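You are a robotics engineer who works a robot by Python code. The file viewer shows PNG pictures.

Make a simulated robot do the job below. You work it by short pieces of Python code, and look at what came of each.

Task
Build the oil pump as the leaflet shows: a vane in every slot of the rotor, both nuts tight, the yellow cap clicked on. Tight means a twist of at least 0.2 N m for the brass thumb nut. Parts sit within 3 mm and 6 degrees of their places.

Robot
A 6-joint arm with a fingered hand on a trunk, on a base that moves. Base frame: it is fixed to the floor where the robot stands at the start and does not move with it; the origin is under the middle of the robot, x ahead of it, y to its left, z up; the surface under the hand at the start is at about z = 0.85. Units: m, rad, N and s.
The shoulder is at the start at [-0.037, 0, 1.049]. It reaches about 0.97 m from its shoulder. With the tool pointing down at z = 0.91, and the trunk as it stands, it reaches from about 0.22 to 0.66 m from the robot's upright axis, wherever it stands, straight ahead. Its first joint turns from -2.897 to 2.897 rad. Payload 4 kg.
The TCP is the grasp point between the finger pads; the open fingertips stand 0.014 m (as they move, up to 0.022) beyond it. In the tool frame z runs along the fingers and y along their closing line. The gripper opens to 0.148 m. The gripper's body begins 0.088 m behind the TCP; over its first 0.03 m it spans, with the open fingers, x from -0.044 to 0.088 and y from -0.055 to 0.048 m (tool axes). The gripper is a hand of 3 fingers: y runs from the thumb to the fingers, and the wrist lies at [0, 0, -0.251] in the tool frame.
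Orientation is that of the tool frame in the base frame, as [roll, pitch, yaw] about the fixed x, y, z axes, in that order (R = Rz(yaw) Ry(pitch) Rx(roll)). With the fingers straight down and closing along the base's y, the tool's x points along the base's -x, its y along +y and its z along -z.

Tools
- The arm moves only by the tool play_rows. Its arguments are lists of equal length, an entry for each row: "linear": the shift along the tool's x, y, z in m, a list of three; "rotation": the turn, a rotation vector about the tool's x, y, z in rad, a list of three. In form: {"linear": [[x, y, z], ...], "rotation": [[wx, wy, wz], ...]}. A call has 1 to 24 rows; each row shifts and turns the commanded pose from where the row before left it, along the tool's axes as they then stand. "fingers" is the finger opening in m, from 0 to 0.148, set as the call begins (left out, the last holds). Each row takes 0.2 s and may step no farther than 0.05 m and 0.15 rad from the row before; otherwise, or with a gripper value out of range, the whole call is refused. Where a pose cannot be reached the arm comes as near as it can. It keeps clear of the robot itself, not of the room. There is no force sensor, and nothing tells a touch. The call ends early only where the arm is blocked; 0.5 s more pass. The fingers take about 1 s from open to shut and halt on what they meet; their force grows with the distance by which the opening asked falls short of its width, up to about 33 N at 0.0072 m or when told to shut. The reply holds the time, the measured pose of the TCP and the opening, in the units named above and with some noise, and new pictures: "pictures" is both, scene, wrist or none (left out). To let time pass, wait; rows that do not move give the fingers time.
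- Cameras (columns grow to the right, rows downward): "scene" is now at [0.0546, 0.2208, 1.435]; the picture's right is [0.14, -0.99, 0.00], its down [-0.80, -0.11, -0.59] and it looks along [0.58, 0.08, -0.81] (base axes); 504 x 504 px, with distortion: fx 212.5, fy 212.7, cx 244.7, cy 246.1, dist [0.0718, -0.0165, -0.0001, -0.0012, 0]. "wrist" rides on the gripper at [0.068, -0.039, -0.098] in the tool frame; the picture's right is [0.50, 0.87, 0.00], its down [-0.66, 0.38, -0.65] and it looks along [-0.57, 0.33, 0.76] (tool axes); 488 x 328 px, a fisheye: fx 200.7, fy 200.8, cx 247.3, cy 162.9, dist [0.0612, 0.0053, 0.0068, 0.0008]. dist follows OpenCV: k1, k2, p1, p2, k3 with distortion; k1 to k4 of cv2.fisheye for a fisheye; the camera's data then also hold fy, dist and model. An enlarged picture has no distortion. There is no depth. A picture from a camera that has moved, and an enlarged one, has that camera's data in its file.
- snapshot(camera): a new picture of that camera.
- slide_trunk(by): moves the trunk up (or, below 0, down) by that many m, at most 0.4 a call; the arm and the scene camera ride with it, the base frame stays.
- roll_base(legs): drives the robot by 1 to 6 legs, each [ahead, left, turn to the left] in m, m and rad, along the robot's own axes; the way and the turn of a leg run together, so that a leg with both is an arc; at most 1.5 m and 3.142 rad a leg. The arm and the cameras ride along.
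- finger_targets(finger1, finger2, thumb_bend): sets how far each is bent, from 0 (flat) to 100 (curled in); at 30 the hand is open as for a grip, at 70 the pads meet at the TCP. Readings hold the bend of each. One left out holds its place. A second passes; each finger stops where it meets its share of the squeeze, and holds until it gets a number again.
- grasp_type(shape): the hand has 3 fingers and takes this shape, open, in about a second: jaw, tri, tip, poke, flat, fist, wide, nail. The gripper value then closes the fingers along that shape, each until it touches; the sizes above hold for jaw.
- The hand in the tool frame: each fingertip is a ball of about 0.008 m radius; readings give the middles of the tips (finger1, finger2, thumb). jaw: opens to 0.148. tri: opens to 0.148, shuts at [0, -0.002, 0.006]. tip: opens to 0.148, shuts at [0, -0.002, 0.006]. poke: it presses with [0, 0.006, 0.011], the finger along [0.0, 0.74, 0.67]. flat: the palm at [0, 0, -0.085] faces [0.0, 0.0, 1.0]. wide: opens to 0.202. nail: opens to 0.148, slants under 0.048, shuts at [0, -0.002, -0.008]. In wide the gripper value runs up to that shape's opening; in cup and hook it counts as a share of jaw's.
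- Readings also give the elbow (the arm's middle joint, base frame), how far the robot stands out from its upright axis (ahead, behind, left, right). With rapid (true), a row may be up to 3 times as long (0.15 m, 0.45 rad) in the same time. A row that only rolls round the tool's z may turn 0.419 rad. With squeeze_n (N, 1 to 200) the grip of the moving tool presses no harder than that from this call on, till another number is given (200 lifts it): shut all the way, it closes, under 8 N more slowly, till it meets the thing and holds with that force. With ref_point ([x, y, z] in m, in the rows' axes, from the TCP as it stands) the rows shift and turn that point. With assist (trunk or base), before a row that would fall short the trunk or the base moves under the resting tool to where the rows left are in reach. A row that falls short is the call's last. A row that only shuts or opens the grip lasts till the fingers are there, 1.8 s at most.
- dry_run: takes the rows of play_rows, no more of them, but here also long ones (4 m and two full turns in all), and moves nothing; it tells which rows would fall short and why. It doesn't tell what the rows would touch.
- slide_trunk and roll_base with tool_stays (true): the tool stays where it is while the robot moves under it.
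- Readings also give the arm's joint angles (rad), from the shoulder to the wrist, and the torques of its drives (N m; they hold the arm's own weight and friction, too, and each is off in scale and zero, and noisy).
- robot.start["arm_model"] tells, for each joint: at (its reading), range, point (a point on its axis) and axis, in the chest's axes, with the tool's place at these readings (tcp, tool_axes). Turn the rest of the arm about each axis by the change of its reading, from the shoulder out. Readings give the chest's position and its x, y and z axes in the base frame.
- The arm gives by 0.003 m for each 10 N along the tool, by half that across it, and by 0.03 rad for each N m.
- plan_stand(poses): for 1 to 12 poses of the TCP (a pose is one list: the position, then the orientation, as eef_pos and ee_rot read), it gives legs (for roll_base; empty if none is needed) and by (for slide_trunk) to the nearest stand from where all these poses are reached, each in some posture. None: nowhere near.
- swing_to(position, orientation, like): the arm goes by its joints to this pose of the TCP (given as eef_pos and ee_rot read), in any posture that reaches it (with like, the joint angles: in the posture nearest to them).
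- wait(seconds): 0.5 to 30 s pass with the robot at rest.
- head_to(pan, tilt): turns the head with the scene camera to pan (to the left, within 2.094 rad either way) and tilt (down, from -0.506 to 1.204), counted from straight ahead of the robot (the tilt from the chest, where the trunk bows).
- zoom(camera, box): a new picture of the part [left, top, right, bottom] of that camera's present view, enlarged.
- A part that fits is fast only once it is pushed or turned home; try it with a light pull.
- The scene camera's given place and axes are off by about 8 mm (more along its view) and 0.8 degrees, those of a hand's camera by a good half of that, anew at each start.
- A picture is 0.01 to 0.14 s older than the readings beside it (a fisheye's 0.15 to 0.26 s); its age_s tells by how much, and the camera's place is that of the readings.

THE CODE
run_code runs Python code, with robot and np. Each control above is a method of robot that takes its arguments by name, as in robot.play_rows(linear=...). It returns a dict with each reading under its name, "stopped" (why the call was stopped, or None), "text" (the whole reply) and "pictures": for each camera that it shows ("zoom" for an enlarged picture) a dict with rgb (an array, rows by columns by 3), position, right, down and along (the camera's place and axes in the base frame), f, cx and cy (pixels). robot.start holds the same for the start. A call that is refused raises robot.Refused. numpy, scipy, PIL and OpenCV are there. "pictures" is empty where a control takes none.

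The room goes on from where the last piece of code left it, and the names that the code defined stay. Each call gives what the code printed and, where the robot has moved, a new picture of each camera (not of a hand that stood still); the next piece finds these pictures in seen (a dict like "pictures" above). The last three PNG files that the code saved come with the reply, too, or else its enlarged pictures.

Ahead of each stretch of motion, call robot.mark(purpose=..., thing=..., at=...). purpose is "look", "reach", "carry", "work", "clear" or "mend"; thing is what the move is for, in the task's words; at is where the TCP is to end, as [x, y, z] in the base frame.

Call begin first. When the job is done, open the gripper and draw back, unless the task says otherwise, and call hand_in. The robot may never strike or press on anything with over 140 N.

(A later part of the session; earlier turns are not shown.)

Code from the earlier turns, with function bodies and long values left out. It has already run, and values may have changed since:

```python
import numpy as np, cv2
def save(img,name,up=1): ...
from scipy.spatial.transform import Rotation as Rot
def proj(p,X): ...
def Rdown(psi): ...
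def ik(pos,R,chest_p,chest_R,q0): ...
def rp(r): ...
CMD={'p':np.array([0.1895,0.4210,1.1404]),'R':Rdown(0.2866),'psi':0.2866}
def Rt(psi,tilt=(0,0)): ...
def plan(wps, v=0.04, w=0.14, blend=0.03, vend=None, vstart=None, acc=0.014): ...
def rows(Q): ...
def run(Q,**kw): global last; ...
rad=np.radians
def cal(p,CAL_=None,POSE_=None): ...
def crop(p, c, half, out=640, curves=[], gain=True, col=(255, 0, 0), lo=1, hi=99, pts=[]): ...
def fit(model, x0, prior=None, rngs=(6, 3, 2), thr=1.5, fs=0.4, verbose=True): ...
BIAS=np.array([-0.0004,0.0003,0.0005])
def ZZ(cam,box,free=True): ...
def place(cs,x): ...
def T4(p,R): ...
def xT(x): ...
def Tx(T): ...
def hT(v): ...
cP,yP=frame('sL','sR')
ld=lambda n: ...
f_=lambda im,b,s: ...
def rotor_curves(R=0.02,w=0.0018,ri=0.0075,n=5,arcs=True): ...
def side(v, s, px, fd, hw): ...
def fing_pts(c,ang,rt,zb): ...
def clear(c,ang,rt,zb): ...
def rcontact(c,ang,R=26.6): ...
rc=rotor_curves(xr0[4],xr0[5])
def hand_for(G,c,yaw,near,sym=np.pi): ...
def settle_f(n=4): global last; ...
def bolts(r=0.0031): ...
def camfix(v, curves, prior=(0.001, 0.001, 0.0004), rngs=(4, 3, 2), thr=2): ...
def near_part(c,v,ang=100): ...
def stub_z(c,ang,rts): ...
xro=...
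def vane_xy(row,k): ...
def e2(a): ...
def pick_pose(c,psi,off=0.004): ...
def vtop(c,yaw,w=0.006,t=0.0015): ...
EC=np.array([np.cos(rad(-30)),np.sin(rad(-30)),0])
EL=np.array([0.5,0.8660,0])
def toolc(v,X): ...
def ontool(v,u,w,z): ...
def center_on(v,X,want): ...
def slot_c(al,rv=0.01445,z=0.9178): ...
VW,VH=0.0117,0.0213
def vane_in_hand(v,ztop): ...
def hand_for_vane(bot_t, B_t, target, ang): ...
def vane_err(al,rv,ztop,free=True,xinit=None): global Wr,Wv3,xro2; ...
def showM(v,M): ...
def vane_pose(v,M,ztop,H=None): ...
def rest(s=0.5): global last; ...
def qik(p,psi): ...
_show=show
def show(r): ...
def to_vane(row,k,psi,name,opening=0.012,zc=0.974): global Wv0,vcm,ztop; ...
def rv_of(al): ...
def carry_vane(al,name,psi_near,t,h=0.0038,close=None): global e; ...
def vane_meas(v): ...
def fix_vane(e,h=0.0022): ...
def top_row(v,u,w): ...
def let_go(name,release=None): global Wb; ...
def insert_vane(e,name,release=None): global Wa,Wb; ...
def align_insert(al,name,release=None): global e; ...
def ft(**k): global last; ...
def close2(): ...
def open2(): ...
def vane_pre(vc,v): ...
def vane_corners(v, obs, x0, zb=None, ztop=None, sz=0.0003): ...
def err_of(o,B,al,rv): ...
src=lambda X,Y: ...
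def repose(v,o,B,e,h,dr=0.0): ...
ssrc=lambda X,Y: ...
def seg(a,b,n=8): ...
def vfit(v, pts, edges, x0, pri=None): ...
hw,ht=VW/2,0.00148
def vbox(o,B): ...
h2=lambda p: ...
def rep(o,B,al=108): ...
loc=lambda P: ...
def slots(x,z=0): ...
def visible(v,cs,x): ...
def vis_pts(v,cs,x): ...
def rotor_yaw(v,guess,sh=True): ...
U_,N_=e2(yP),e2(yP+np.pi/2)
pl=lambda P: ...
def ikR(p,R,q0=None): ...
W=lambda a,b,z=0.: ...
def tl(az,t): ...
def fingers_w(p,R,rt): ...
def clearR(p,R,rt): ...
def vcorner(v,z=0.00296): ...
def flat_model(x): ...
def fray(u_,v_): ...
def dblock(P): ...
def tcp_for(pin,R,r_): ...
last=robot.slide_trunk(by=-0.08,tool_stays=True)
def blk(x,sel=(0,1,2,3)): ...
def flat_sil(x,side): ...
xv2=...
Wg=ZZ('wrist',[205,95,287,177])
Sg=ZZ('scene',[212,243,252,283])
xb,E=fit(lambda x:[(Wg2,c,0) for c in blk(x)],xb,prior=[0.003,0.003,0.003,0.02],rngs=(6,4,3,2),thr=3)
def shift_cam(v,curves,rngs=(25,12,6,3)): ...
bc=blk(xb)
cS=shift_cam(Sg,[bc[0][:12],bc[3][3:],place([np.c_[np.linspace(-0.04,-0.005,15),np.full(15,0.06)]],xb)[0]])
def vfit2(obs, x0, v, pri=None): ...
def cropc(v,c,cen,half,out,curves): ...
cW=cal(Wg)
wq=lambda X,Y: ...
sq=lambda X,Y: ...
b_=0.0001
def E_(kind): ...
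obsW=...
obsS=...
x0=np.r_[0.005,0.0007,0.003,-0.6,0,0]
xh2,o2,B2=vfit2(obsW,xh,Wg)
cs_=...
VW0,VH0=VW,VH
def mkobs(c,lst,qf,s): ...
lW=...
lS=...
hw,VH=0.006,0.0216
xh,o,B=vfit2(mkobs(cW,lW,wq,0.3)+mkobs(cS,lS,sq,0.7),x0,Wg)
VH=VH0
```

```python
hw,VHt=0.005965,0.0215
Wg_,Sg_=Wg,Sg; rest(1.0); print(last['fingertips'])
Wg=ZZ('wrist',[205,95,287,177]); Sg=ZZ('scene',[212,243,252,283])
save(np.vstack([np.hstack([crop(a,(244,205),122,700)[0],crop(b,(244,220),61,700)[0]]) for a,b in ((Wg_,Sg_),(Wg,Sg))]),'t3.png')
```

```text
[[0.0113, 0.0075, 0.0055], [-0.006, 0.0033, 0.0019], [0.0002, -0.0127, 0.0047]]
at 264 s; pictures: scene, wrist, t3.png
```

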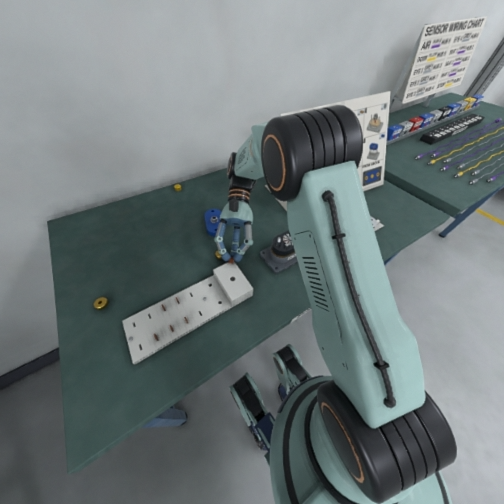

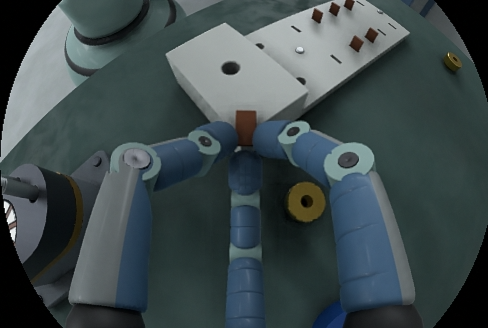

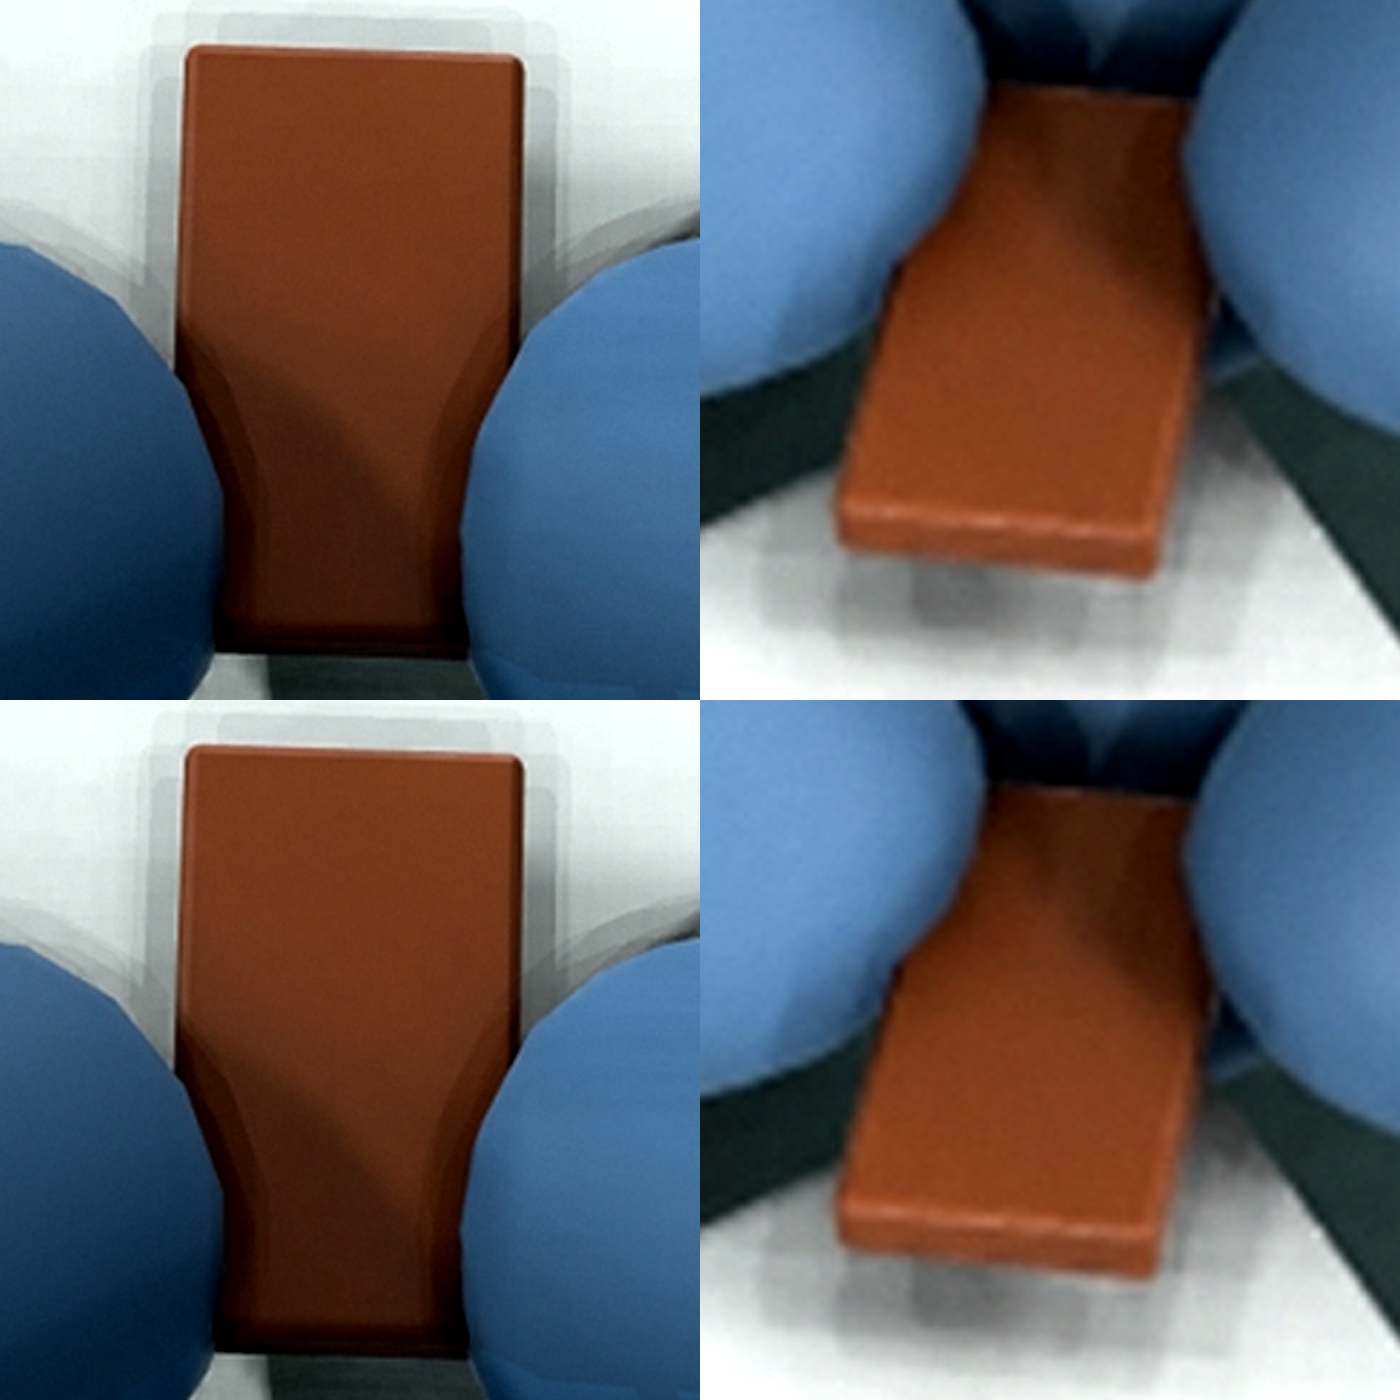

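```python
hw,VH=0.005965,0.0215
xh,o,B=vfit2(mkobs(cW,lW,wq,0.3)+mkobs(cS,lS,sq,0.7),x0,Wg_); VH=VH0
oT=Wg_['tR'].T@(o-Wg_['tp']); BT=Wg_['tR'].T@B; fT=oT+BT[:,2]*VHt
cp=np.array(last['chest position']);cRm=np.array(last['chest axes']).T
def pose5(xr,al,h,rv=0.0163,lat=0.0,lean=0.0,sg=-1):
    a=xr[3]+rad(al); y=e2(a+sg*np.pi/2); z=np.array([0,0,-1.]); Bw=np.stack([np.cross(y,z),y,z],1)
    Bw=Bw@Rot.from_rotvec([lean,0,0]).as_matrix(); R=Bw@BT.T
    x=Tx(T4(np.zeros(3),R@Rdown(0).T)); foot=xr[:3]+rv*e2(a)+lat*y+[0,0,h]
    return foot-R@fT,x[3],x[4:6],R
xro[3]=yP+rad(57.9); xr_=np.r_[0.2455,0.1784,0.9183,xro[3]]
p5,ps5,t5,R5=pose5(xr_,108,0.003); print(p5,np.degrees(ps5),np.degrees(np.linalg.norm(t5)),np.abs(Rt(ps5,t5)-R5).max())
for h in (0.03,0.02,0.01,0.003,-0.006): print(h,clearR(pose5(xr_,108,h)[0],R5,13.3),clearR(pose5(xr_,108,h)[0],R5,17))
p0=CMD['p'].copy()
wps=[(p0+[0.004,0,0.03],CMD['psi'],CMD['tilt']),(np.array([0.255,0.29,0.985]),rad(-42),CMD['tilt']*0.45),(p5-BIAS+[0,0,0.045],ps5,t5),(p5-BIAS,ps5,t5)]
Q=plan(wps,blend=[0.02,0.04,0.02],vstart=0.005,vend=0.004,acc=0.010); q=np.array(last['joint angles'])
for qq in Q:
    R=Rt(qq[3],qq[4:6]); q,er=ikR(qq[:3],R,q); print((qq[:3]*1e3).round(),q.round(2),clearR(qq[:3],R,13.3))
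lin,rot=rows(Q); print(robot.dry_run(linear=lin,rotation=rot)['text'][:600])
```

```text
x [   3.7    0.8    4.1 -690.2  -28.2   30.5] sd [0.1 0.  0.1 6.2 2.7 9.5] res [ 0.1  0.5  0.3 -0.2  1.   0.1 -0.8  0.2 -0.1 -0.8  0.4 -0.3  0.4  0.1 -1.8 -1.4 -1.7 -0.6]
[0.2466 0.1615 0.9483] -24.911054973538302 39.55071748908393 2.5315110283474773e-05
0.03 14.0 12.3
0.02 7.5 5.8
0.01 5.6 4.3
0.003 5.6 4.3
-0.006 5.6 4.3
[249. 341. 900.] [ 0.22  0.56  0.    1.48  0.42  1.86 -0.72] 62.7
[252. 340. 918.] [ 0.22  0.53  0.    1.46  0.41  1.89 -0.71] 63.5
[253. 332. 933.] [ 0.23  0.46  0.    1.49  0.38  1.85 -0.73] 60.7
[253. 321. 947.] [ 0.24  0.37  0.    1.53  0.34  1.78 -0.77] 59.5
[254. 309. 961.] [ 0.25  0.28  0.    1.57  0.3   1.71 -0.8 ] 59.4
[255. 297. 975.] [ 0.26  0.19  0.    1.62  0.25  1.63 -0.84] 57.6
[254. 284. 984.] [ 0.27  0.1   0.    1.69  0.22  1.54 -0.89] 50.4
[254. 270. 986.] [ 0.3   0.01  0.    1.77  0.2   1.42 -0.96] 40.3
[253. 255. 987.] [ 0.33 -0.08  0.    1.86  0.2   1.29 -1.03] 30.5
[252. 240. 988.] [ 0.37 -0.16  0.    1.96  0.21  1.16 -1.11] 24.8
[251. 225. 989.] [ 0.41 -0.24  0.    2.05  0.23  1.03 -1.21] 24.4
[250. 211. 990.] [ 0.47 -0.31  0.    2.15  0.28  0.89 -1.33] 26.6
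[249. 196. 991.] [ 0.53 -0.38  0.    2.24  0.37  0.76 -1.49] 28.1
[248. 181. 992.] [ 0.6  -0.44  0.    2.34  0.52  0.64 -1.72] 34.4
[247. 168. 992.] [ 0.68 -0.48  0.    2.42  0.75  0.55 -2.02] 30.7
[247. 161. 973.] [ 0.71 -0.46  0.    2.5   0.99  0.47 -2.3 ] 12.1
[247. 161. 956.] [ 0.7  -0.43  0.    2.53  1.1   0.43 -2.42] 5.1
[247. 161. 948.] [ 0.69 -0.41  0.    2.55  1.16  0.41 -2.48] 5.1
would fall short: row 13, 14, 15, 16 (row 13: the arm would meet the robot's body; short by 0.014 m and 0.122 rad; no clear posture reaches the last pose from here; it does with the base 0.0 m ahead and 0.1 to the left; it does with the tool turned by [-0.192, 0.105, -0.14] rad about the base axes; with assist the robot looks for a place from which the rows are in reach)
fingertips at the last pose, as now bent (base frame): [[0.245, 0.172, 0.939], [0.254, 0.161, 0.95], [0.247, 0.15, 0.939]]
at 264 s; pictures: scene, wrist
```

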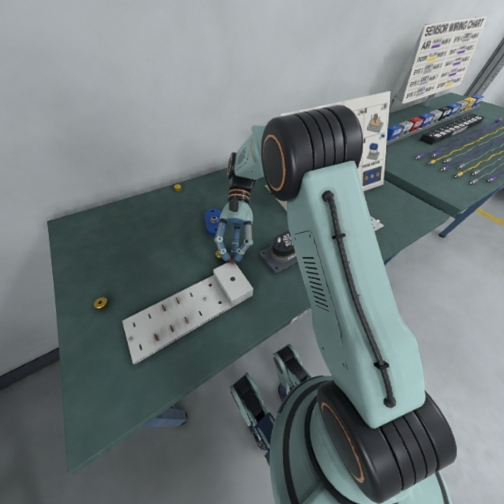

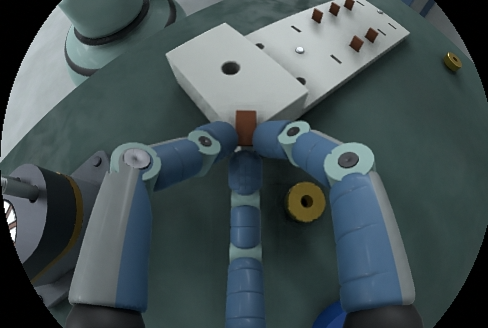

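```python
for al in (0,36,72,108,180,216):
  for sg in (1,-1):
    p_,ps_,t_,R_=pose5(xr_,al,-0.005,0.0147 if al!=108 else 0.0163,sg=sg); ps_=(ps_+rad(270))%(2*np.pi)-rad(270)
    q0=np.array([0.4,0.1,0,2.0,0,1.0,-0.5-(ps_+rad(73.5))]); q,er=ikR(p_,R_,q0)
    print(al+58,sg,'psi',round(np.degrees(ps_)),'clear',clearR(p_,R_,13.3),clearR(p_+[0,0,0.008],R_,13.3),clearR(p_,R_,17),q.round(2))
p_,ps_,t_,R_=pose5(xr_,108,0.003)
for dx,dy in ((-0.06,0),(-0.1,0),(-0.13,0),(-0.08,0.05)):
    cpp=cp+dx*e2(0.29)+dy*e2(0.29+np.pi/2)
    print(dx,dy,[ik(p_+[0,0,h],R_,cpp,cRm,np.array([0.5,-0.3,0,2.4,0.9,0.4,-2.2]))[0].round(2) for h in (0,0.04)])
def ee(p,R): return list(p)+list(Rot.from_matrix(R).as_euler('xyz'))
print(robot.plan_stand(poses=[ee(p_,R_),ee(p_+[0,0,0.04],R_),ee(p_-[0,0,0.01],R_)]))
```

```text
58 1 psi 47 clear -4.4 2.9 -6.2 [ 0.91  0.01  0.    2.16  0.85  1.28 -3.46]
58 -1 psi -133 clear -2.8 3.5 -3.4 [ 0.01  0.05  0.    2.01 -0.59  1.33  1.3 ]
94 1 psi 83 clear 5.7 10.2 3.3 [ 0.79  0.2   0.    1.86  0.56  1.54 -3.75]
94 -1 psi -97 clear 1.2 4.5 2.3 [-0.04 -0.18  0.    2.31 -0.87  0.99  1.01]
130 1 psi -241 clear -2.4 -0.6 -0.8 [0.61 0.31 0.   1.64 0.27 1.7  2.22]
130 -1 psi -61 clear -1.2 4.3 -3.2 [ 0.18 -0.4   0.    2.54 -1.04  0.46  0.49]
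166 1 psi -205 clear -4.5 -4.3 -6.4 [ 0.41  0.34  0.    1.57 -0.04  1.72  1.86]
166 -1 psi -25 clear 5.6 5.6 4.3 [ 0.68 -0.39  0.    2.56  1.22  0.4  -2.55]
238 1 psi -133 clear -4.5 2.9 -6.3 [ 0.05  0.1   0.    1.92 -0.6   1.33  1.26]
238 -1 psi 47 clear -2.9 3.4 -3.7 [ 0.88  0.07  0.    2.07  0.85  1.29 -3.43]
274 1 psi -97 clear 5.5 10.4 3.2 [-0.04 -0.11  0.    2.22 -0.87  1.    1.  ]
274 -1 psi 83 clear 1.6 4.7 2.7 [ 0.74  0.24  0.    1.79  0.58  1.54 -3.69]
-0.06 0 [array([ 0.54, -0.28,  0.  ,  2.41,  1.08,  0.3 , -2.31]), array([ 0.55, -0.35,  0.  ,  2.34,  0.79,  0.39, -2.01])]
-0.1 0 [array([ 0.46, -0.19,  0.  ,  2.31,  0.97,  0.25, -2.15]), array([ 0.48, -0.26,  0.  ,  2.25,  0.68,  0.35, -1.86])]
-0.13 0 [array([ 0.42, -0.13,  0.  ,  2.23,  0.85,  0.23, -2.01]), array([ 0.43, -0.19,  0.  ,  2.17,  0.59,  0.33, -1.74])]
-0.08 0.05 [array([ 0.65, -0.16,  0.  ,  2.3 ,  1.15,  0.38, -2.45]), array([ 0.67, -0.22,  0.  ,  2.23,  0.91,  0.46, -2.2 ])]
{'stopped': None, 'text': 'legs: [[0.0, 0.0, -0.262]]\nby: 0.0', 'legs': [[0.0, 0.0, -0.262]], 'by': 0.0, 'pictures': {}}
at 264 s; pictures: scene, wrist
```

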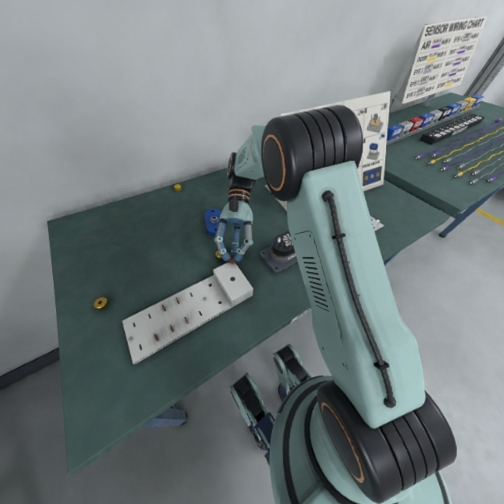

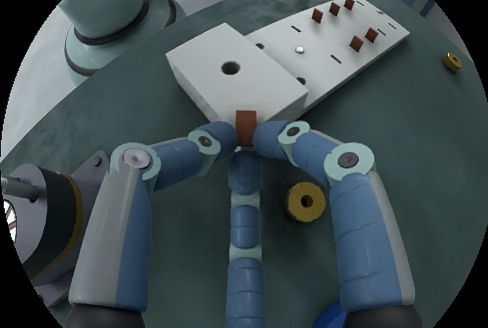

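```python
robot.mark(purpose='mend',thing='vane 5 (into its slot)',at=(p5-[0,0,0.009]).tolist())
r=run(Q[:10]); print(CMD)
last=robot.roll_base(legs=[[-0.08,0,0]],tool_stays=True); print(last['stopped'],last['eef_pos'],last['ee_rot'],last['robot x, y, heading'],last['joint angles'])
print((np.array(last['eef_pos'])-CMD['p'])*1e3, Rot.from_matrix(rp(last)[1]@CMD['R'].T).as_rotvec()*1e3)
wps=[(p5-BIAS+[0,0,0.045],ps5,t5),(p5-BIAS+[0,0,0.003],ps5,t5)]
Q2=plan(wps,blend=[0.02],vstart=0.012,vend=0.004,acc=0.010); lin,rot=rows(np.vstack([Q2,np.r_[p5-[0,0,0.01],ps5,t5]])); print(robot.dry_run(linear=lin,rotation=rot)['text'][:600])
Wg=ZZ('wrist',[205,95,287,177]); save(crop(Wg,(244,205),122,700)[0],'t3.png')
```

```text
{'p': array([0.2519, 0.2401, 0.988 ]), 'R': array([[-0.8155,  0.5786,  0.0073],
       [ 0.5756,  0.8098,  0.1135],
       [ 0.0598,  0.0968, -0.9935]]), 'psi': np.float64(-0.6175054084616743), 'tilt': array([ 0.1138, -0.0073])}
None [0.2528, 0.24, 0.9881] [3.045, -0.058, 2.528] [-0.1784, 0.2083, 0.287] [0.297, 0.037, 0.0, 1.705, 0.183, 1.199, -1.025]
[ 0.9073 -0.1073  0.0731] [-1.4798 -1.1925  1.0353]
would fall short: row 6, 7 (row 6: the arm would meet the robot's body; short by 0.003 m and 0.035 rad; another posture of the arm reaches the last pose; with assist the robot looks for a place from which the rows are in reach)
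fingertips at the last pose, as now bent (base frame): [[0.245, 0.173, 0.93], [0.254, 0.162, 0.941], [0.246, 0.149, 0.93]]
at 269 s; pictures: scene, wrist, t3.png
```

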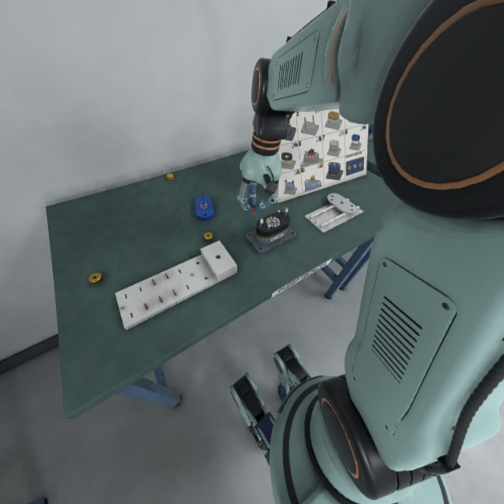

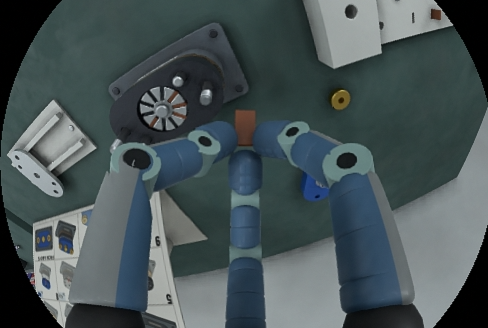

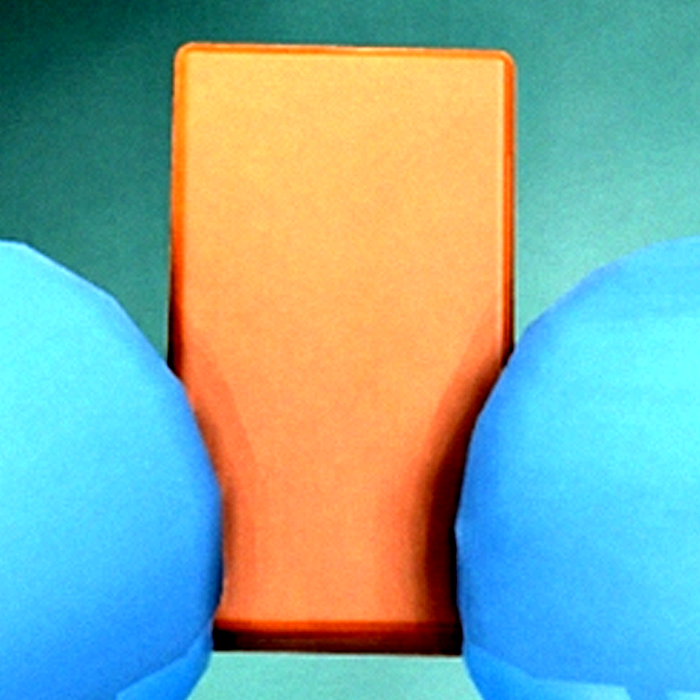

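```python
cp=np.array(last['chest position']);cRm=np.array(last['chest axes']).T; q=np.array(last['joint angles'])
for qq in Q2:
    R=Rt(qq[3],qq[4:6]); q,er=ikR(qq[:3],R,q); print((qq[:3]*1e3).round(),q.round(2))
def test(wps,**k):
    Q=plan(wps,vstart=0.012,vend=0.004,acc=0.010,**k); lin,rot=rows(np.vstack([Q,np.r_[p5-[0,0,0.01],ps5,t5]])); print(len(Q),robot.dry_run(linear=lin,rotation=rot)['text'][:260]); return Q
Q3=test([(p5-BIAS+[0.01,0,0.035],ps5,t5*0.8),(p5-BIAS+[0,0,0.003],ps5,t5)],blend=[0.02])
Q4=test([(p5-BIAS+[0,0,0.035],ps5,t5*0.6),(p5-BIAS+[0,0,0.003],ps5,t5)],blend=[0.02])
```

```text
[252. 234. 988.] [ 0.31  0.    0.    1.75  0.19  1.14 -1.06]
[251. 224. 989.] [ 0.33 -0.05  0.    1.83  0.2   1.04 -1.11]
[250. 211. 990.] [ 0.36 -0.12  0.    1.92  0.22  0.9  -1.19]
[249. 197. 991.] [ 0.4  -0.18  0.    2.03  0.27  0.74 -1.31]
[248. 182. 992.] [ 0.44 -0.24  0.    2.14  0.37  0.58 -1.48]
[247. 169. 992.] [ 0.49 -0.28  0.    2.23  0.55  0.45 -1.72]
[247. 161. 976.] [ 0.51 -0.28  0.    2.31  0.81  0.34 -2.01]
[247. 161. 959.] [ 0.5  -0.25  0.    2.34  0.94  0.3  -2.14]
[247. 161. 951.] [ 0.5  -0.23  0.    2.36  1.01  0.28 -2.22]
8 every row is in reach
fingertips at the last pose, as now bent (base frame): [[0.245, 0.173, 0.93], [0.254, 0.162, 0.941], [0.246, 0.149, 0.93]]
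8 every row is in reach
fingertips at the last pose, as now bent (base frame): [[0.245, 0.173, 0.93], [0.254, 0.162, 0.941], [0.246, 0.149, 0.93]]
at 269 s; pictures: scene, wrist
```

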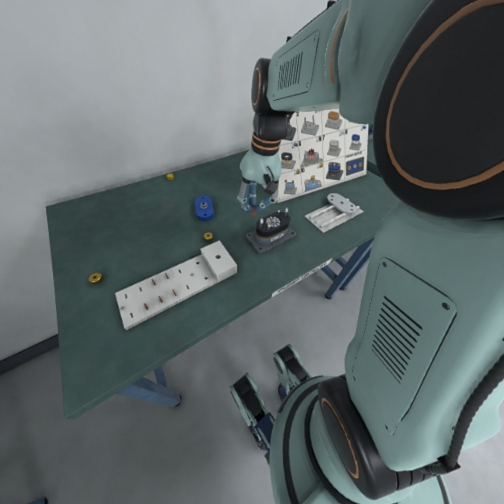

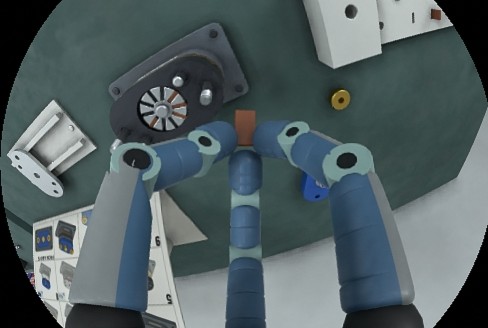

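```python
rest(0.5)
Wr=ZZ('wrist',[125,70,205,150]); x5,rcv=rotor_yaw(Wr,57.9)
xr_=np.r_[x5[:2],0.9183,x5[3]]; p5,ps5,t5,R5=pose5(xr_,108,0.005)
Q3=plan([(p5-BIAS+[0.008,0,0.033],ps5,t5*0.8),(p5-BIAS,ps5,t5)],blend=[0.018],vstart=0.012,vend=0.004,acc=0.008)
print([clearR(q[:3],Rt(q[3],q[4:6]),13.3) for q in Q3],[round((q[:3]+Rt(q[3],q[4:6])@fT)[2]*1e3) for q in Q3])
r=run(Q3); rest(0.7); _show(last)
Wg=ZZ('wrist',[205,85,287,167]); Wg2=ZZ('wrist',[140,10,360,230]); Sg=ZZ('scene',[254,204,294,244])
save(np.hstack([crop(Wg,(244,244),244,976)[0],crop(Sg,(252,252),252,976)[0]]),'t3.png'); save(crop(Wg2,(244,244),244,976)[0],'t4.png')
```

```text
126 [245.8 178.7 918.2] 57.9
[np.float64(23.3), np.float64(23.4), np.float64(23.9), np.float64(25.6), np.float64(27.7), np.float64(17.8), np.float64(6.6), np.float64(4.1), np.float64(5.0)] [966, 965, 962, 960, 958, 954, 941, 929, 923]
t 272.4 pos [247.5 161.4 950.5] err [ 0.2 -0.1  0.7] rerr [-6.8 -1.2  3.4] psi -24.9 open 0.0127 bend [67.0, 72.0, 66.0] q [0.494, -0.234, 0.0, 2.358, 1.009, 0.267, -2.218] tau [0.68, -6.98, -0.19, -6.92, 0.23, -0.25, 0.05]
at 272 s; pictures: scene, wrist, t3.png, t4.png
```

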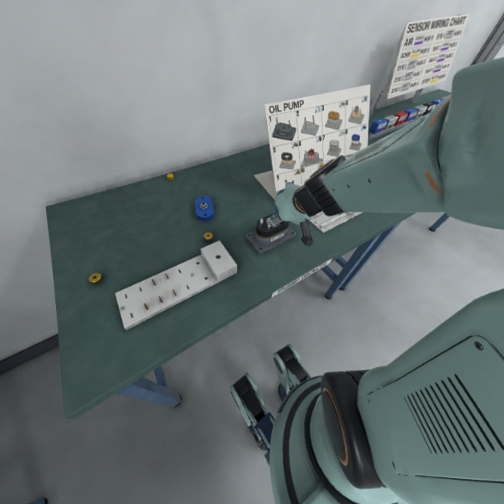

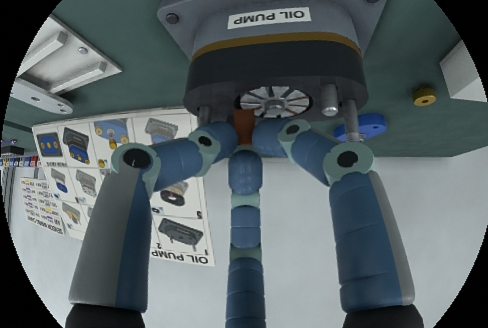

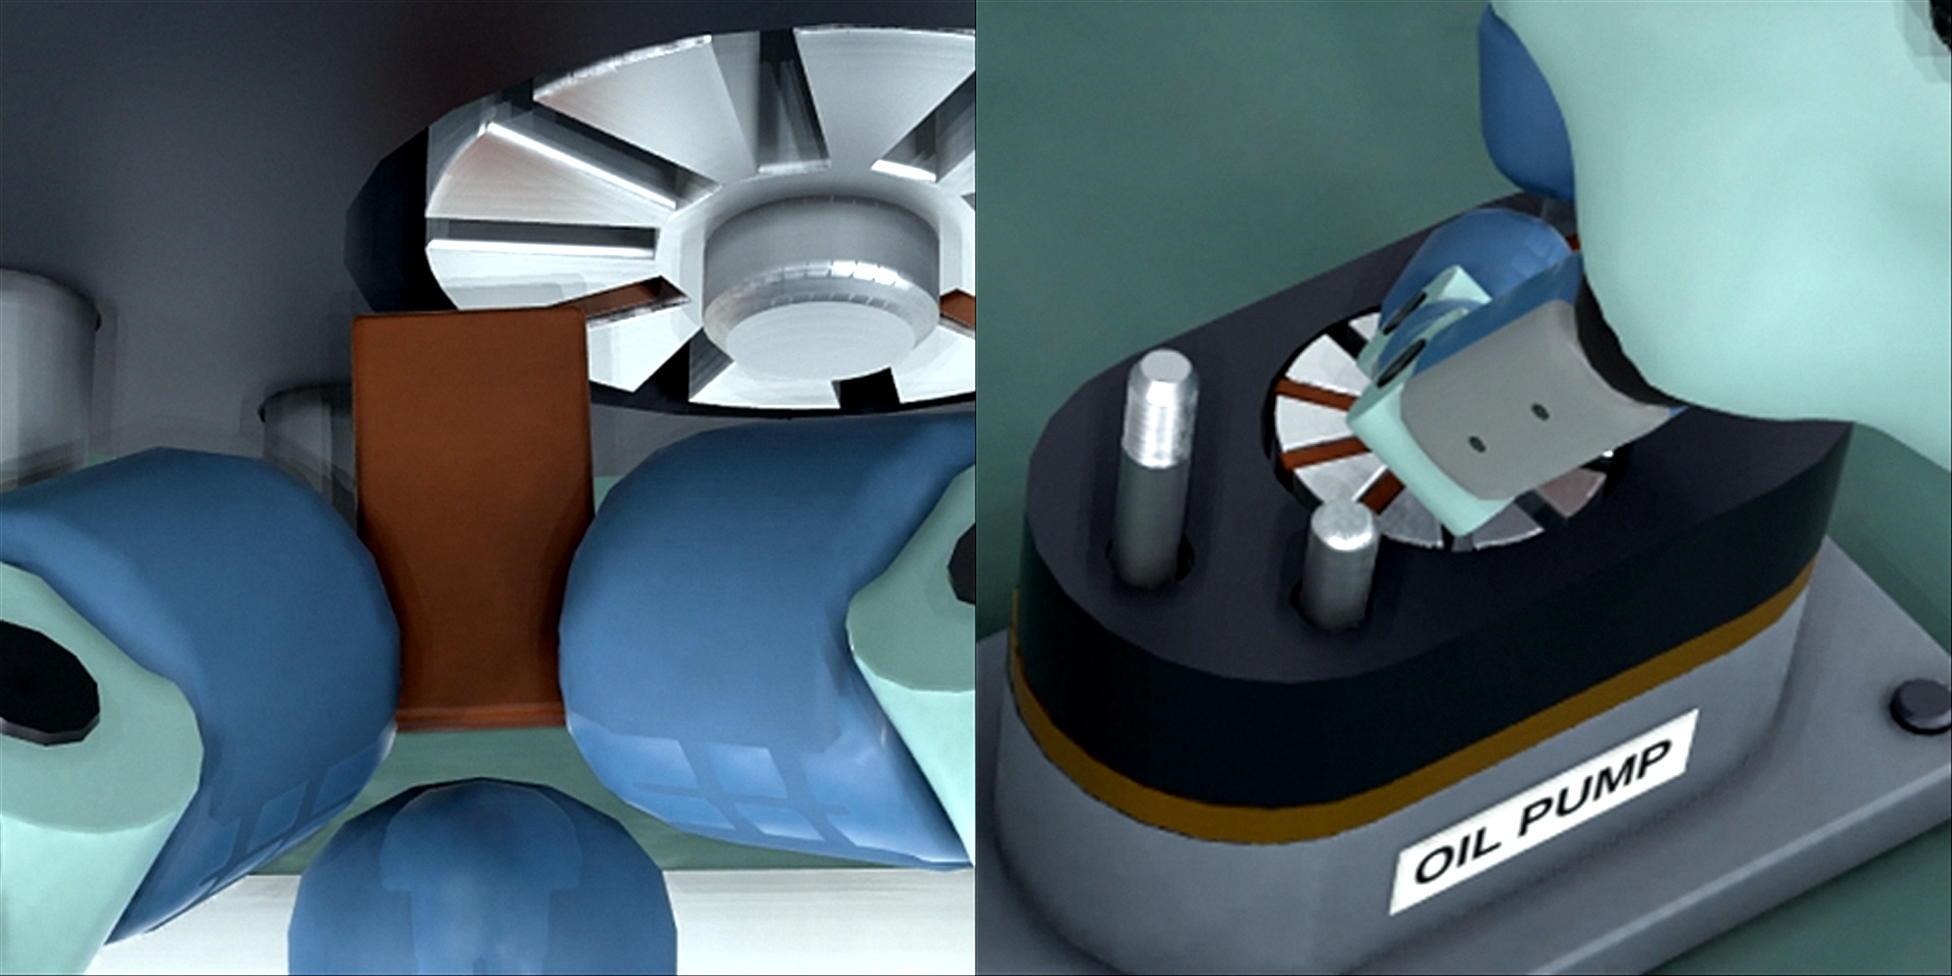

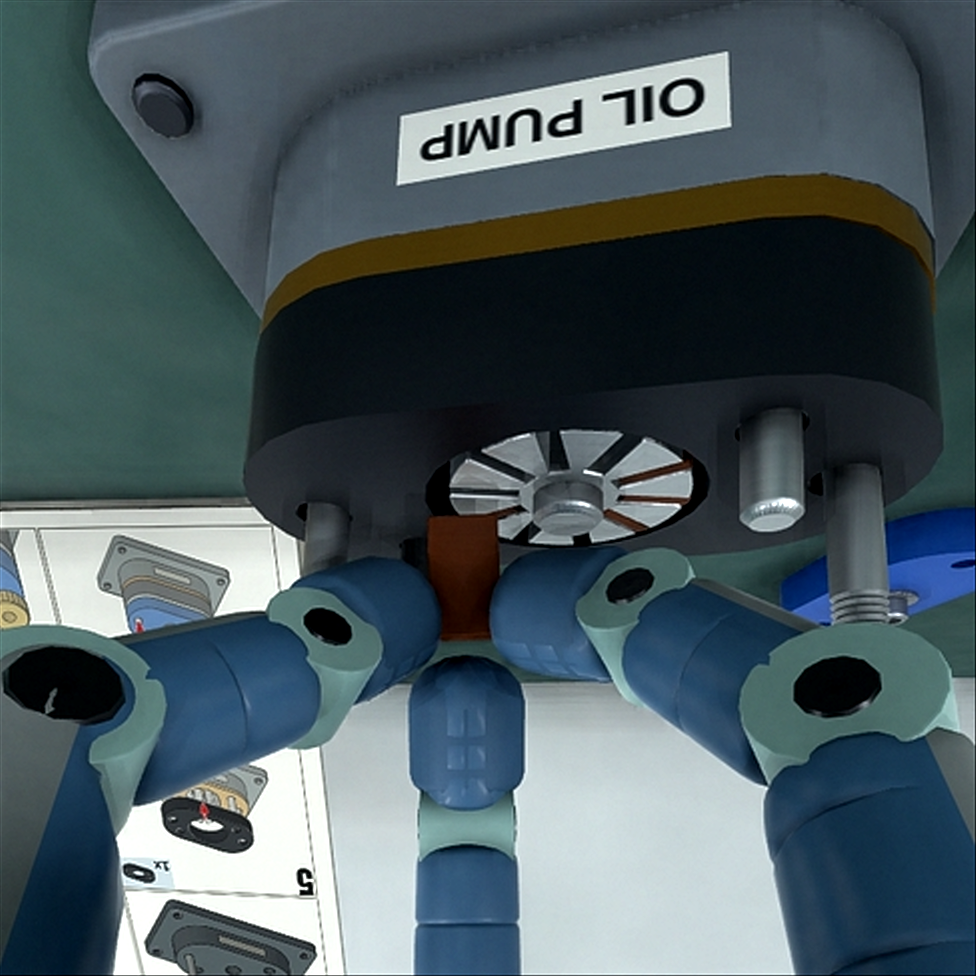

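```python
def red_view(v):
    rgb=v['rgb'].astype(float); s=rgb.sum(2)+20; red=(rgb[...,0]-0.5*(rgb[...,1]+rgb[...,2]))
    im=np.clip(128+red*2.5,0,255); w=dict(v); w['rgb']=np.repeat(im[...,None],3,2).astype(np.uint8); return w
B0_=np.stack([-EL,EC,[0,0,1]],1)
def fr5(v,x): return v['tp']+v['tR']@(x[0]*EC+x[1]*EL+[0,0,x[2]]), v['tR']@B0_@Rot.from_rotvec([x[3],0,0]).as_matrix()@Rot.from_rotvec([0,x[4],x[5]]).as_matrix()
def sil5(v,x):
    o,B=fr5(v,x); t=np.linspace(0,1,12)[:,None]; S=lambda a,b:o+((1-t)*np.array(a)+t*np.array(b))@B.T; e=0.0001
    return [S((hw,ht-3*e,0.011),(hw,ht-3*e,0.0205)),S((-hw,ht-3*e,0.012),(-hw,ht-3*e,0.0205)),S((-0.005,ht-e,VHt-e),(0.005,ht-e,VHt-e)),S((-0.0035,-ht+e,e),(0.0035,-ht+e,e))]
def meas5(xinit,free=True):
    global Wg,Wr,xr5,xh5
    Wg=ZZ('wrist',[205,85,287,167],free); Wr=ZZ('wrist',[228,58,318,148],free); c=cal(Wr)
    xr5=xr_.copy()
    for it in range(2):
        cs=[]
        for cu,cw in zip(rc,place(rc,xr5)):
            uv=proj(c,cw); st=proj(c,xr5[:3]+[0,0,0.003])[0]; o,B=fr5(Wr,xinit); vv=proj(c,np.array([o+B@[hw,ht,VHt],o+B@[-hw,ht,VHt]]))
            ok=(np.hypot((uv[:,0]-st[0])/62,(uv[:,1]-st[1])/50)>1)&~((uv[:,0]<vv[1,0]+6)&(uv[:,1]>vv[1,1]-8))
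            if ok.sum()>=2: cs.append(cu[ok])
        xr5,E=fit(lambda x:[(Wr,c_,0) for c_ in place(cs,x)],xr5,prior=[0.002,0.002,0.002,0.01],rngs=(8,5,3,2),thr=4,verbose=it==1)
    rv_=red_view(Wg); xh5,E=fit(lambda x:[(rv_,c_,0,cal(Wg)) for c_ in sil5(Wg,x)],xinit,prior=[0.001,0.001,0.001,0.03,0.1,0.03],rngs=(8,5,3,2),thr=2)
    o,B=fr5(Wg,xh5); a=xr5[3]+rad(108); u,n=e2(a),e2(a-np.pi/2); d=o+B[:,2]*VHt-xr5[:3]
    e=dict(rad=d@u,lat=d@n,h=d[2],yaw=np.arctan2(B[:,0]@n,B[:,0]@u),roll=B[:,2]@n,pitch=B[:,2]@u); print({k:round(float(v)*1e3,2) for k,v in e.items()})
    save(np.hstack([crop(Wg,(244,244),200,900,curves=sil5(Wg,xh5))[0],crop(Wr,(244,244),200,900,curves=place(cs,xr5))[0]]),'t3.png')
    return e
xi=xh.copy(); xi[4]=0.02
e=meas5(xi)
```

```text
n 94 inl 0.77 med 0.27 x [ 245.08  178.62  918.62 2872.72] sd [0.09 0.03 0.05 0.89]
n 47 inl 1.0 med 0.18 x [   4.32    0.95    4.36 -683.99   34.22   -9.97] sd [ 0.2   0.05  0.25  9.44  3.37 12.09]
{'rad': 17.92, 'lat': -1.72, 'h': 3.83, 'yaw': -45.18, 'roll': -8.99, 'pitch': 67.38}
at 272 s; pictures: t3.png
```

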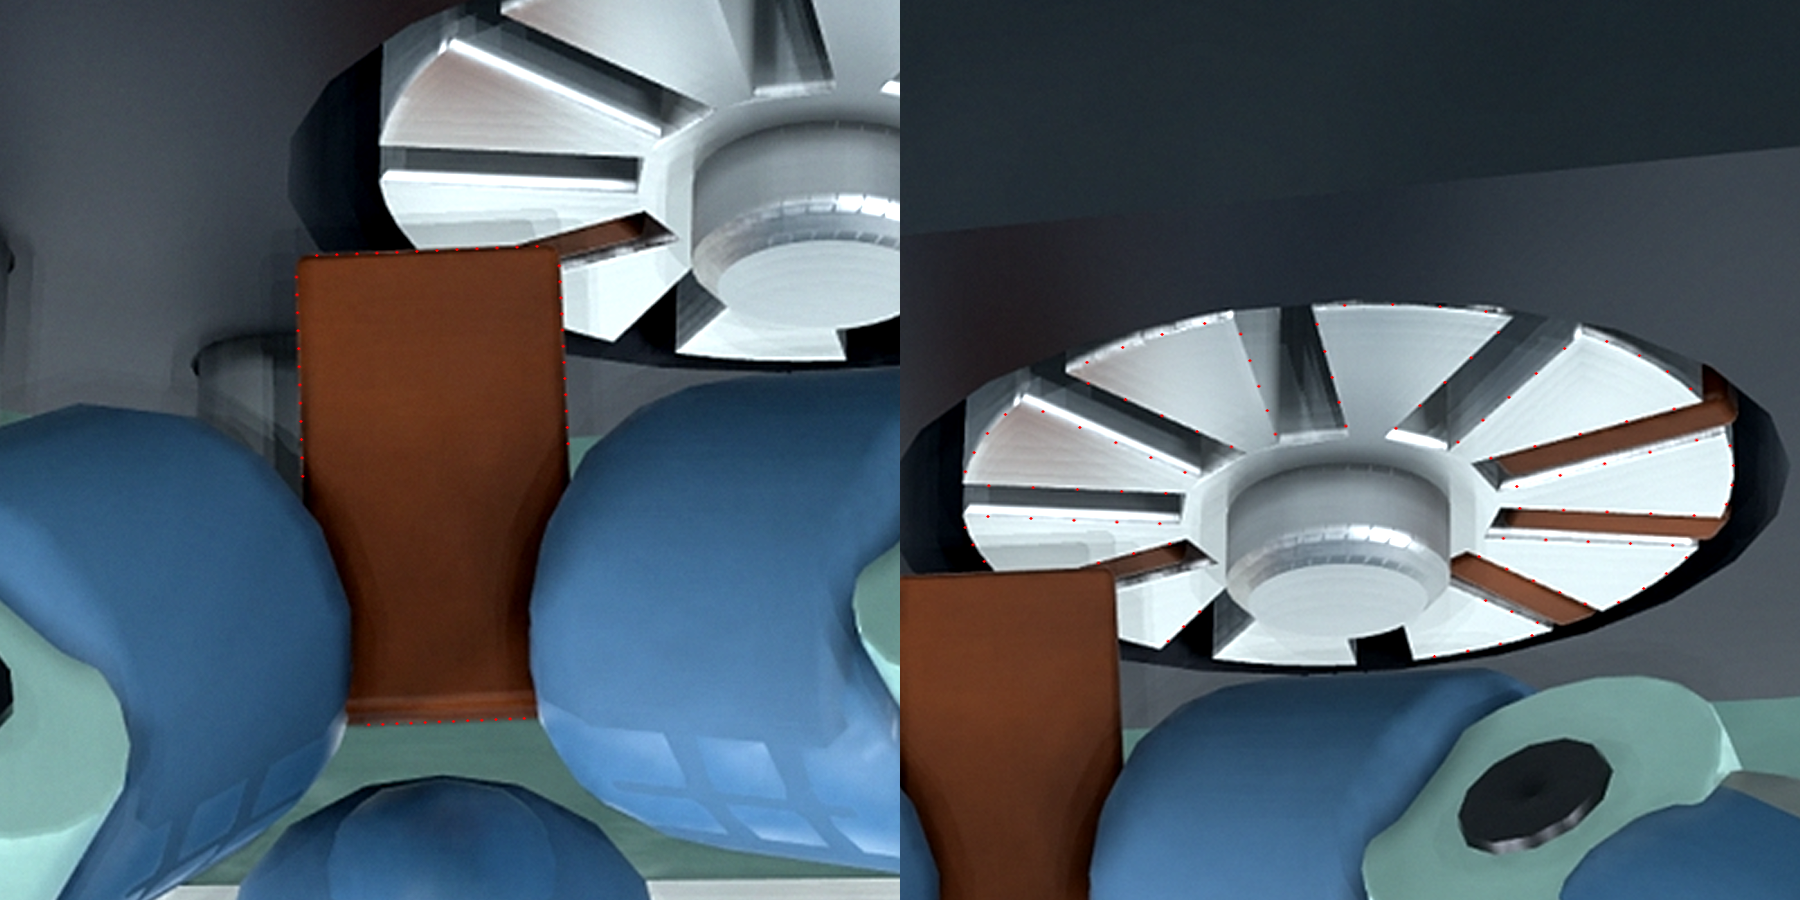

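```python
o,B=fr5(Wg,xh5); print((o+B[:,2]*VHt)*1e3,(Wg['tp']+Wg['tR']@fT)*1e3,(p5+R5@fT)*1e3,Wg['tp']*1e3,p5*1e3)
print(xr_*1e3,xr5*1e3, cal(Wg)['position']*1e3)
a=xr5[3]+rad(108); u,n=e2(a),e2(a-np.pi/2)
# depth from the stub's, dowel's and studs' outlines
Wr2=ZZ('wrist',[190,55,370,175]); c=cal(Wr2)
def posts_model(x):
    cs=[]; cpos=c['position']
    for (pu,pn,r_,z0,z1) in ((44,0,4,2,12),(-44,0,4,1,9),(30,17,4,1.5,11),(0,0,6,0.5,3)):
        P=x[:3]+(pu*U_+pn*N_)*1e-3; d=P-cpos; d[2]=0; L=np.linalg.norm(d); d/=L; s=np.cross(d,[0,0,1.])
        for sg in (1,-1):
            k=r_*1e-3/L; off=r_*1e-3*(sg*s*np.sqrt(1-k*k)-k*d); cs.append(np.array([P+off+[0,0,z*1e-3] for z in np.linspace(z0,z1,8)]))
    return cs
save(crop(Wr2,(244,160),244,1400,curves=posts_model(xr5))[0][200:1200],'t4.png')
```

```text
[247.6063 160.7994 922.4502] [247.6965 162.0204 923.0224] [246.614  162.3953 923.3   ] [247.9635 161.541  950.0397] [246.9078 161.774  950.3141]
[ 245.8294  178.6764  918.3    2875.5857] [ 245.0776  178.6208  918.6227 2872.7202] [137.8441 155.0981 973.0137]
at 272 s; pictures: t4.png
```

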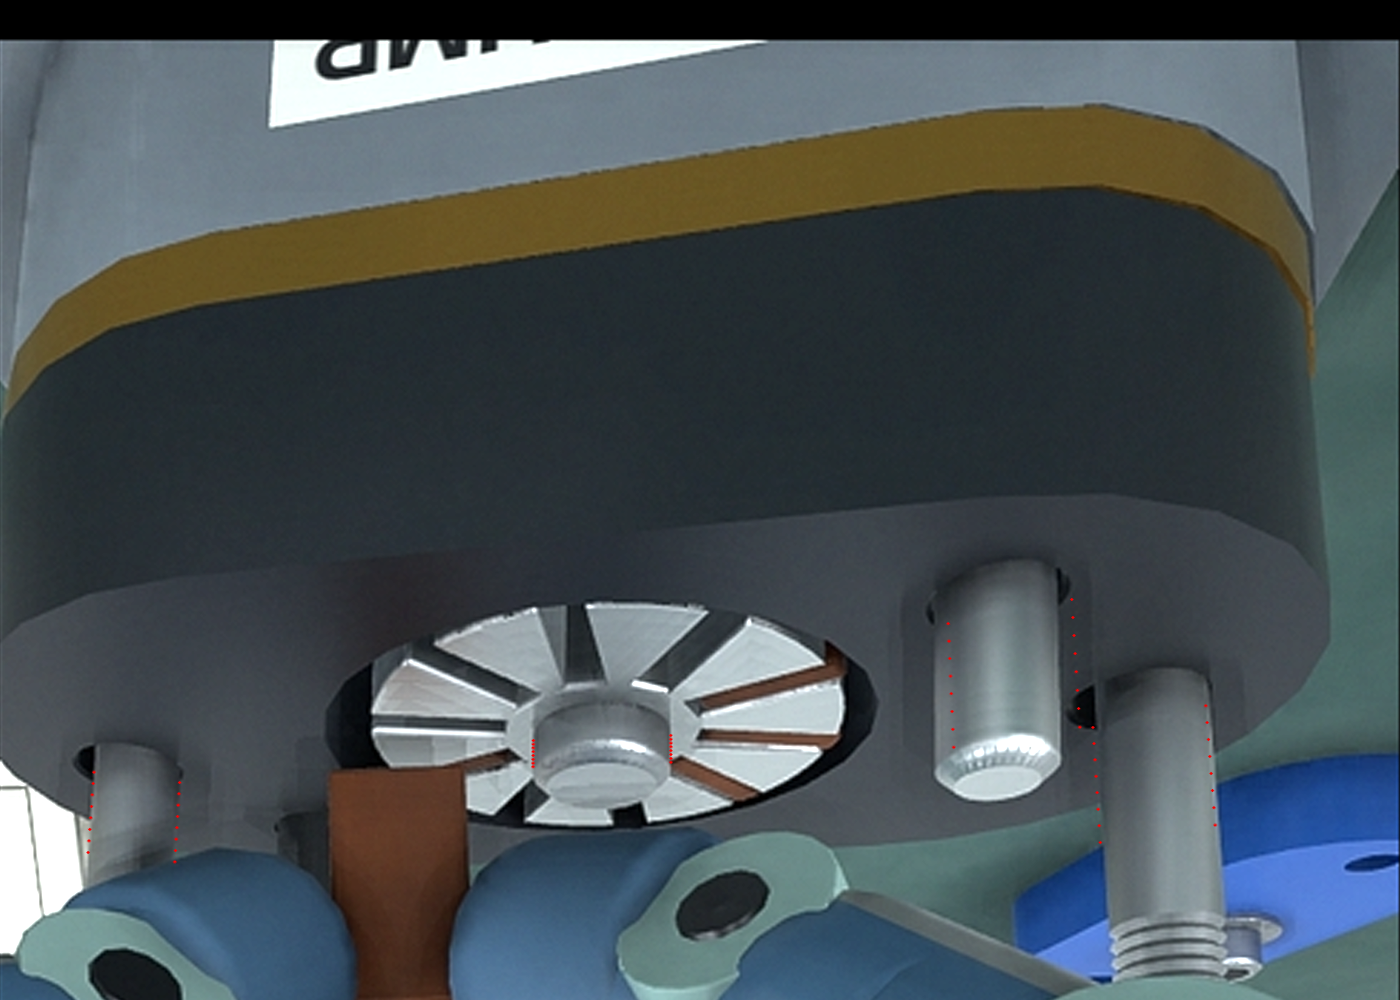

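```python
def corr5(e,h,rv=0.0163,kyaw=0.6,kp=0.5,lat=0.0):
    o,B=fr5(Wg,xh5); ft_=Wg['tR'].T@(o+B[:,2]*VHt-Wg['tp']); a=xr5[3]+rad(108); u,n=e2(a),e2(a-np.pi/2)
    R0=Rt(CMD['psi'],CMD['tilt']); zz=np.array([0,0,-1.])
    dR=Rot.from_rotvec(-kyaw*e['yaw']*np.cross(u,n)-kp*e['pitch']*np.cross(zz,u)).as_matrix()
    x=Tx(T4(np.zeros(3),dR@R0@Rdown(0).T)); R1=Rt(x[3],x[4:6])
    return np.r_[CMD['p']+(R0-R1)@ft_-(e['rad']-rv)*u-(e['lat']-lat)*n+[0,0,h-e['h']],x[3:6]]
q=corr5(e,0.0018); q0=np.r_[CMD['p'],CMD['psi'],CMD['tilt']]; print(q-q0)
r=run(np.array([(q+q0)/2,q])); rest(0.6); _show(last)
e=meas5(xh5)
```

```text
[-0.0017  0.0006 -0.002  -0.0392  0.0094  0.0003]
t 273.8 pos [245.6 161.9 947.3] err [ 0.  -0.2 -0.5] rerr [-2.  -2.3 -2.7] psi -27.2 open 0.0131 bend [68.0, 72.0, 66.0] q [0.504, -0.232, 0.0, 2.365, 1.066, 0.281, -2.232] tau [0.45, -7.33, -0.16, -6.82, 0.25, -0.19, 0.01] 
n 82 inl 0.9 med 0.19 x [ 244.86  178.69  918.75 2875.  ] sd [0.1  0.03 0.05 0.93]
n 48 inl 1.0 med 0.15 x [   4.12    0.93    4.57 -691.87   31.14  -12.6 ] sd [ 0.19  0.05  0.24  9.24  3.18 10.97]
{'rad': 16.13, 'lat': 0.33, 'h': 1.49, 'yaw': -15.26, 'roll': -0.52, 'pitch': 26.73}
at 274 s; pictures: scene, wrist, t3.png
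```

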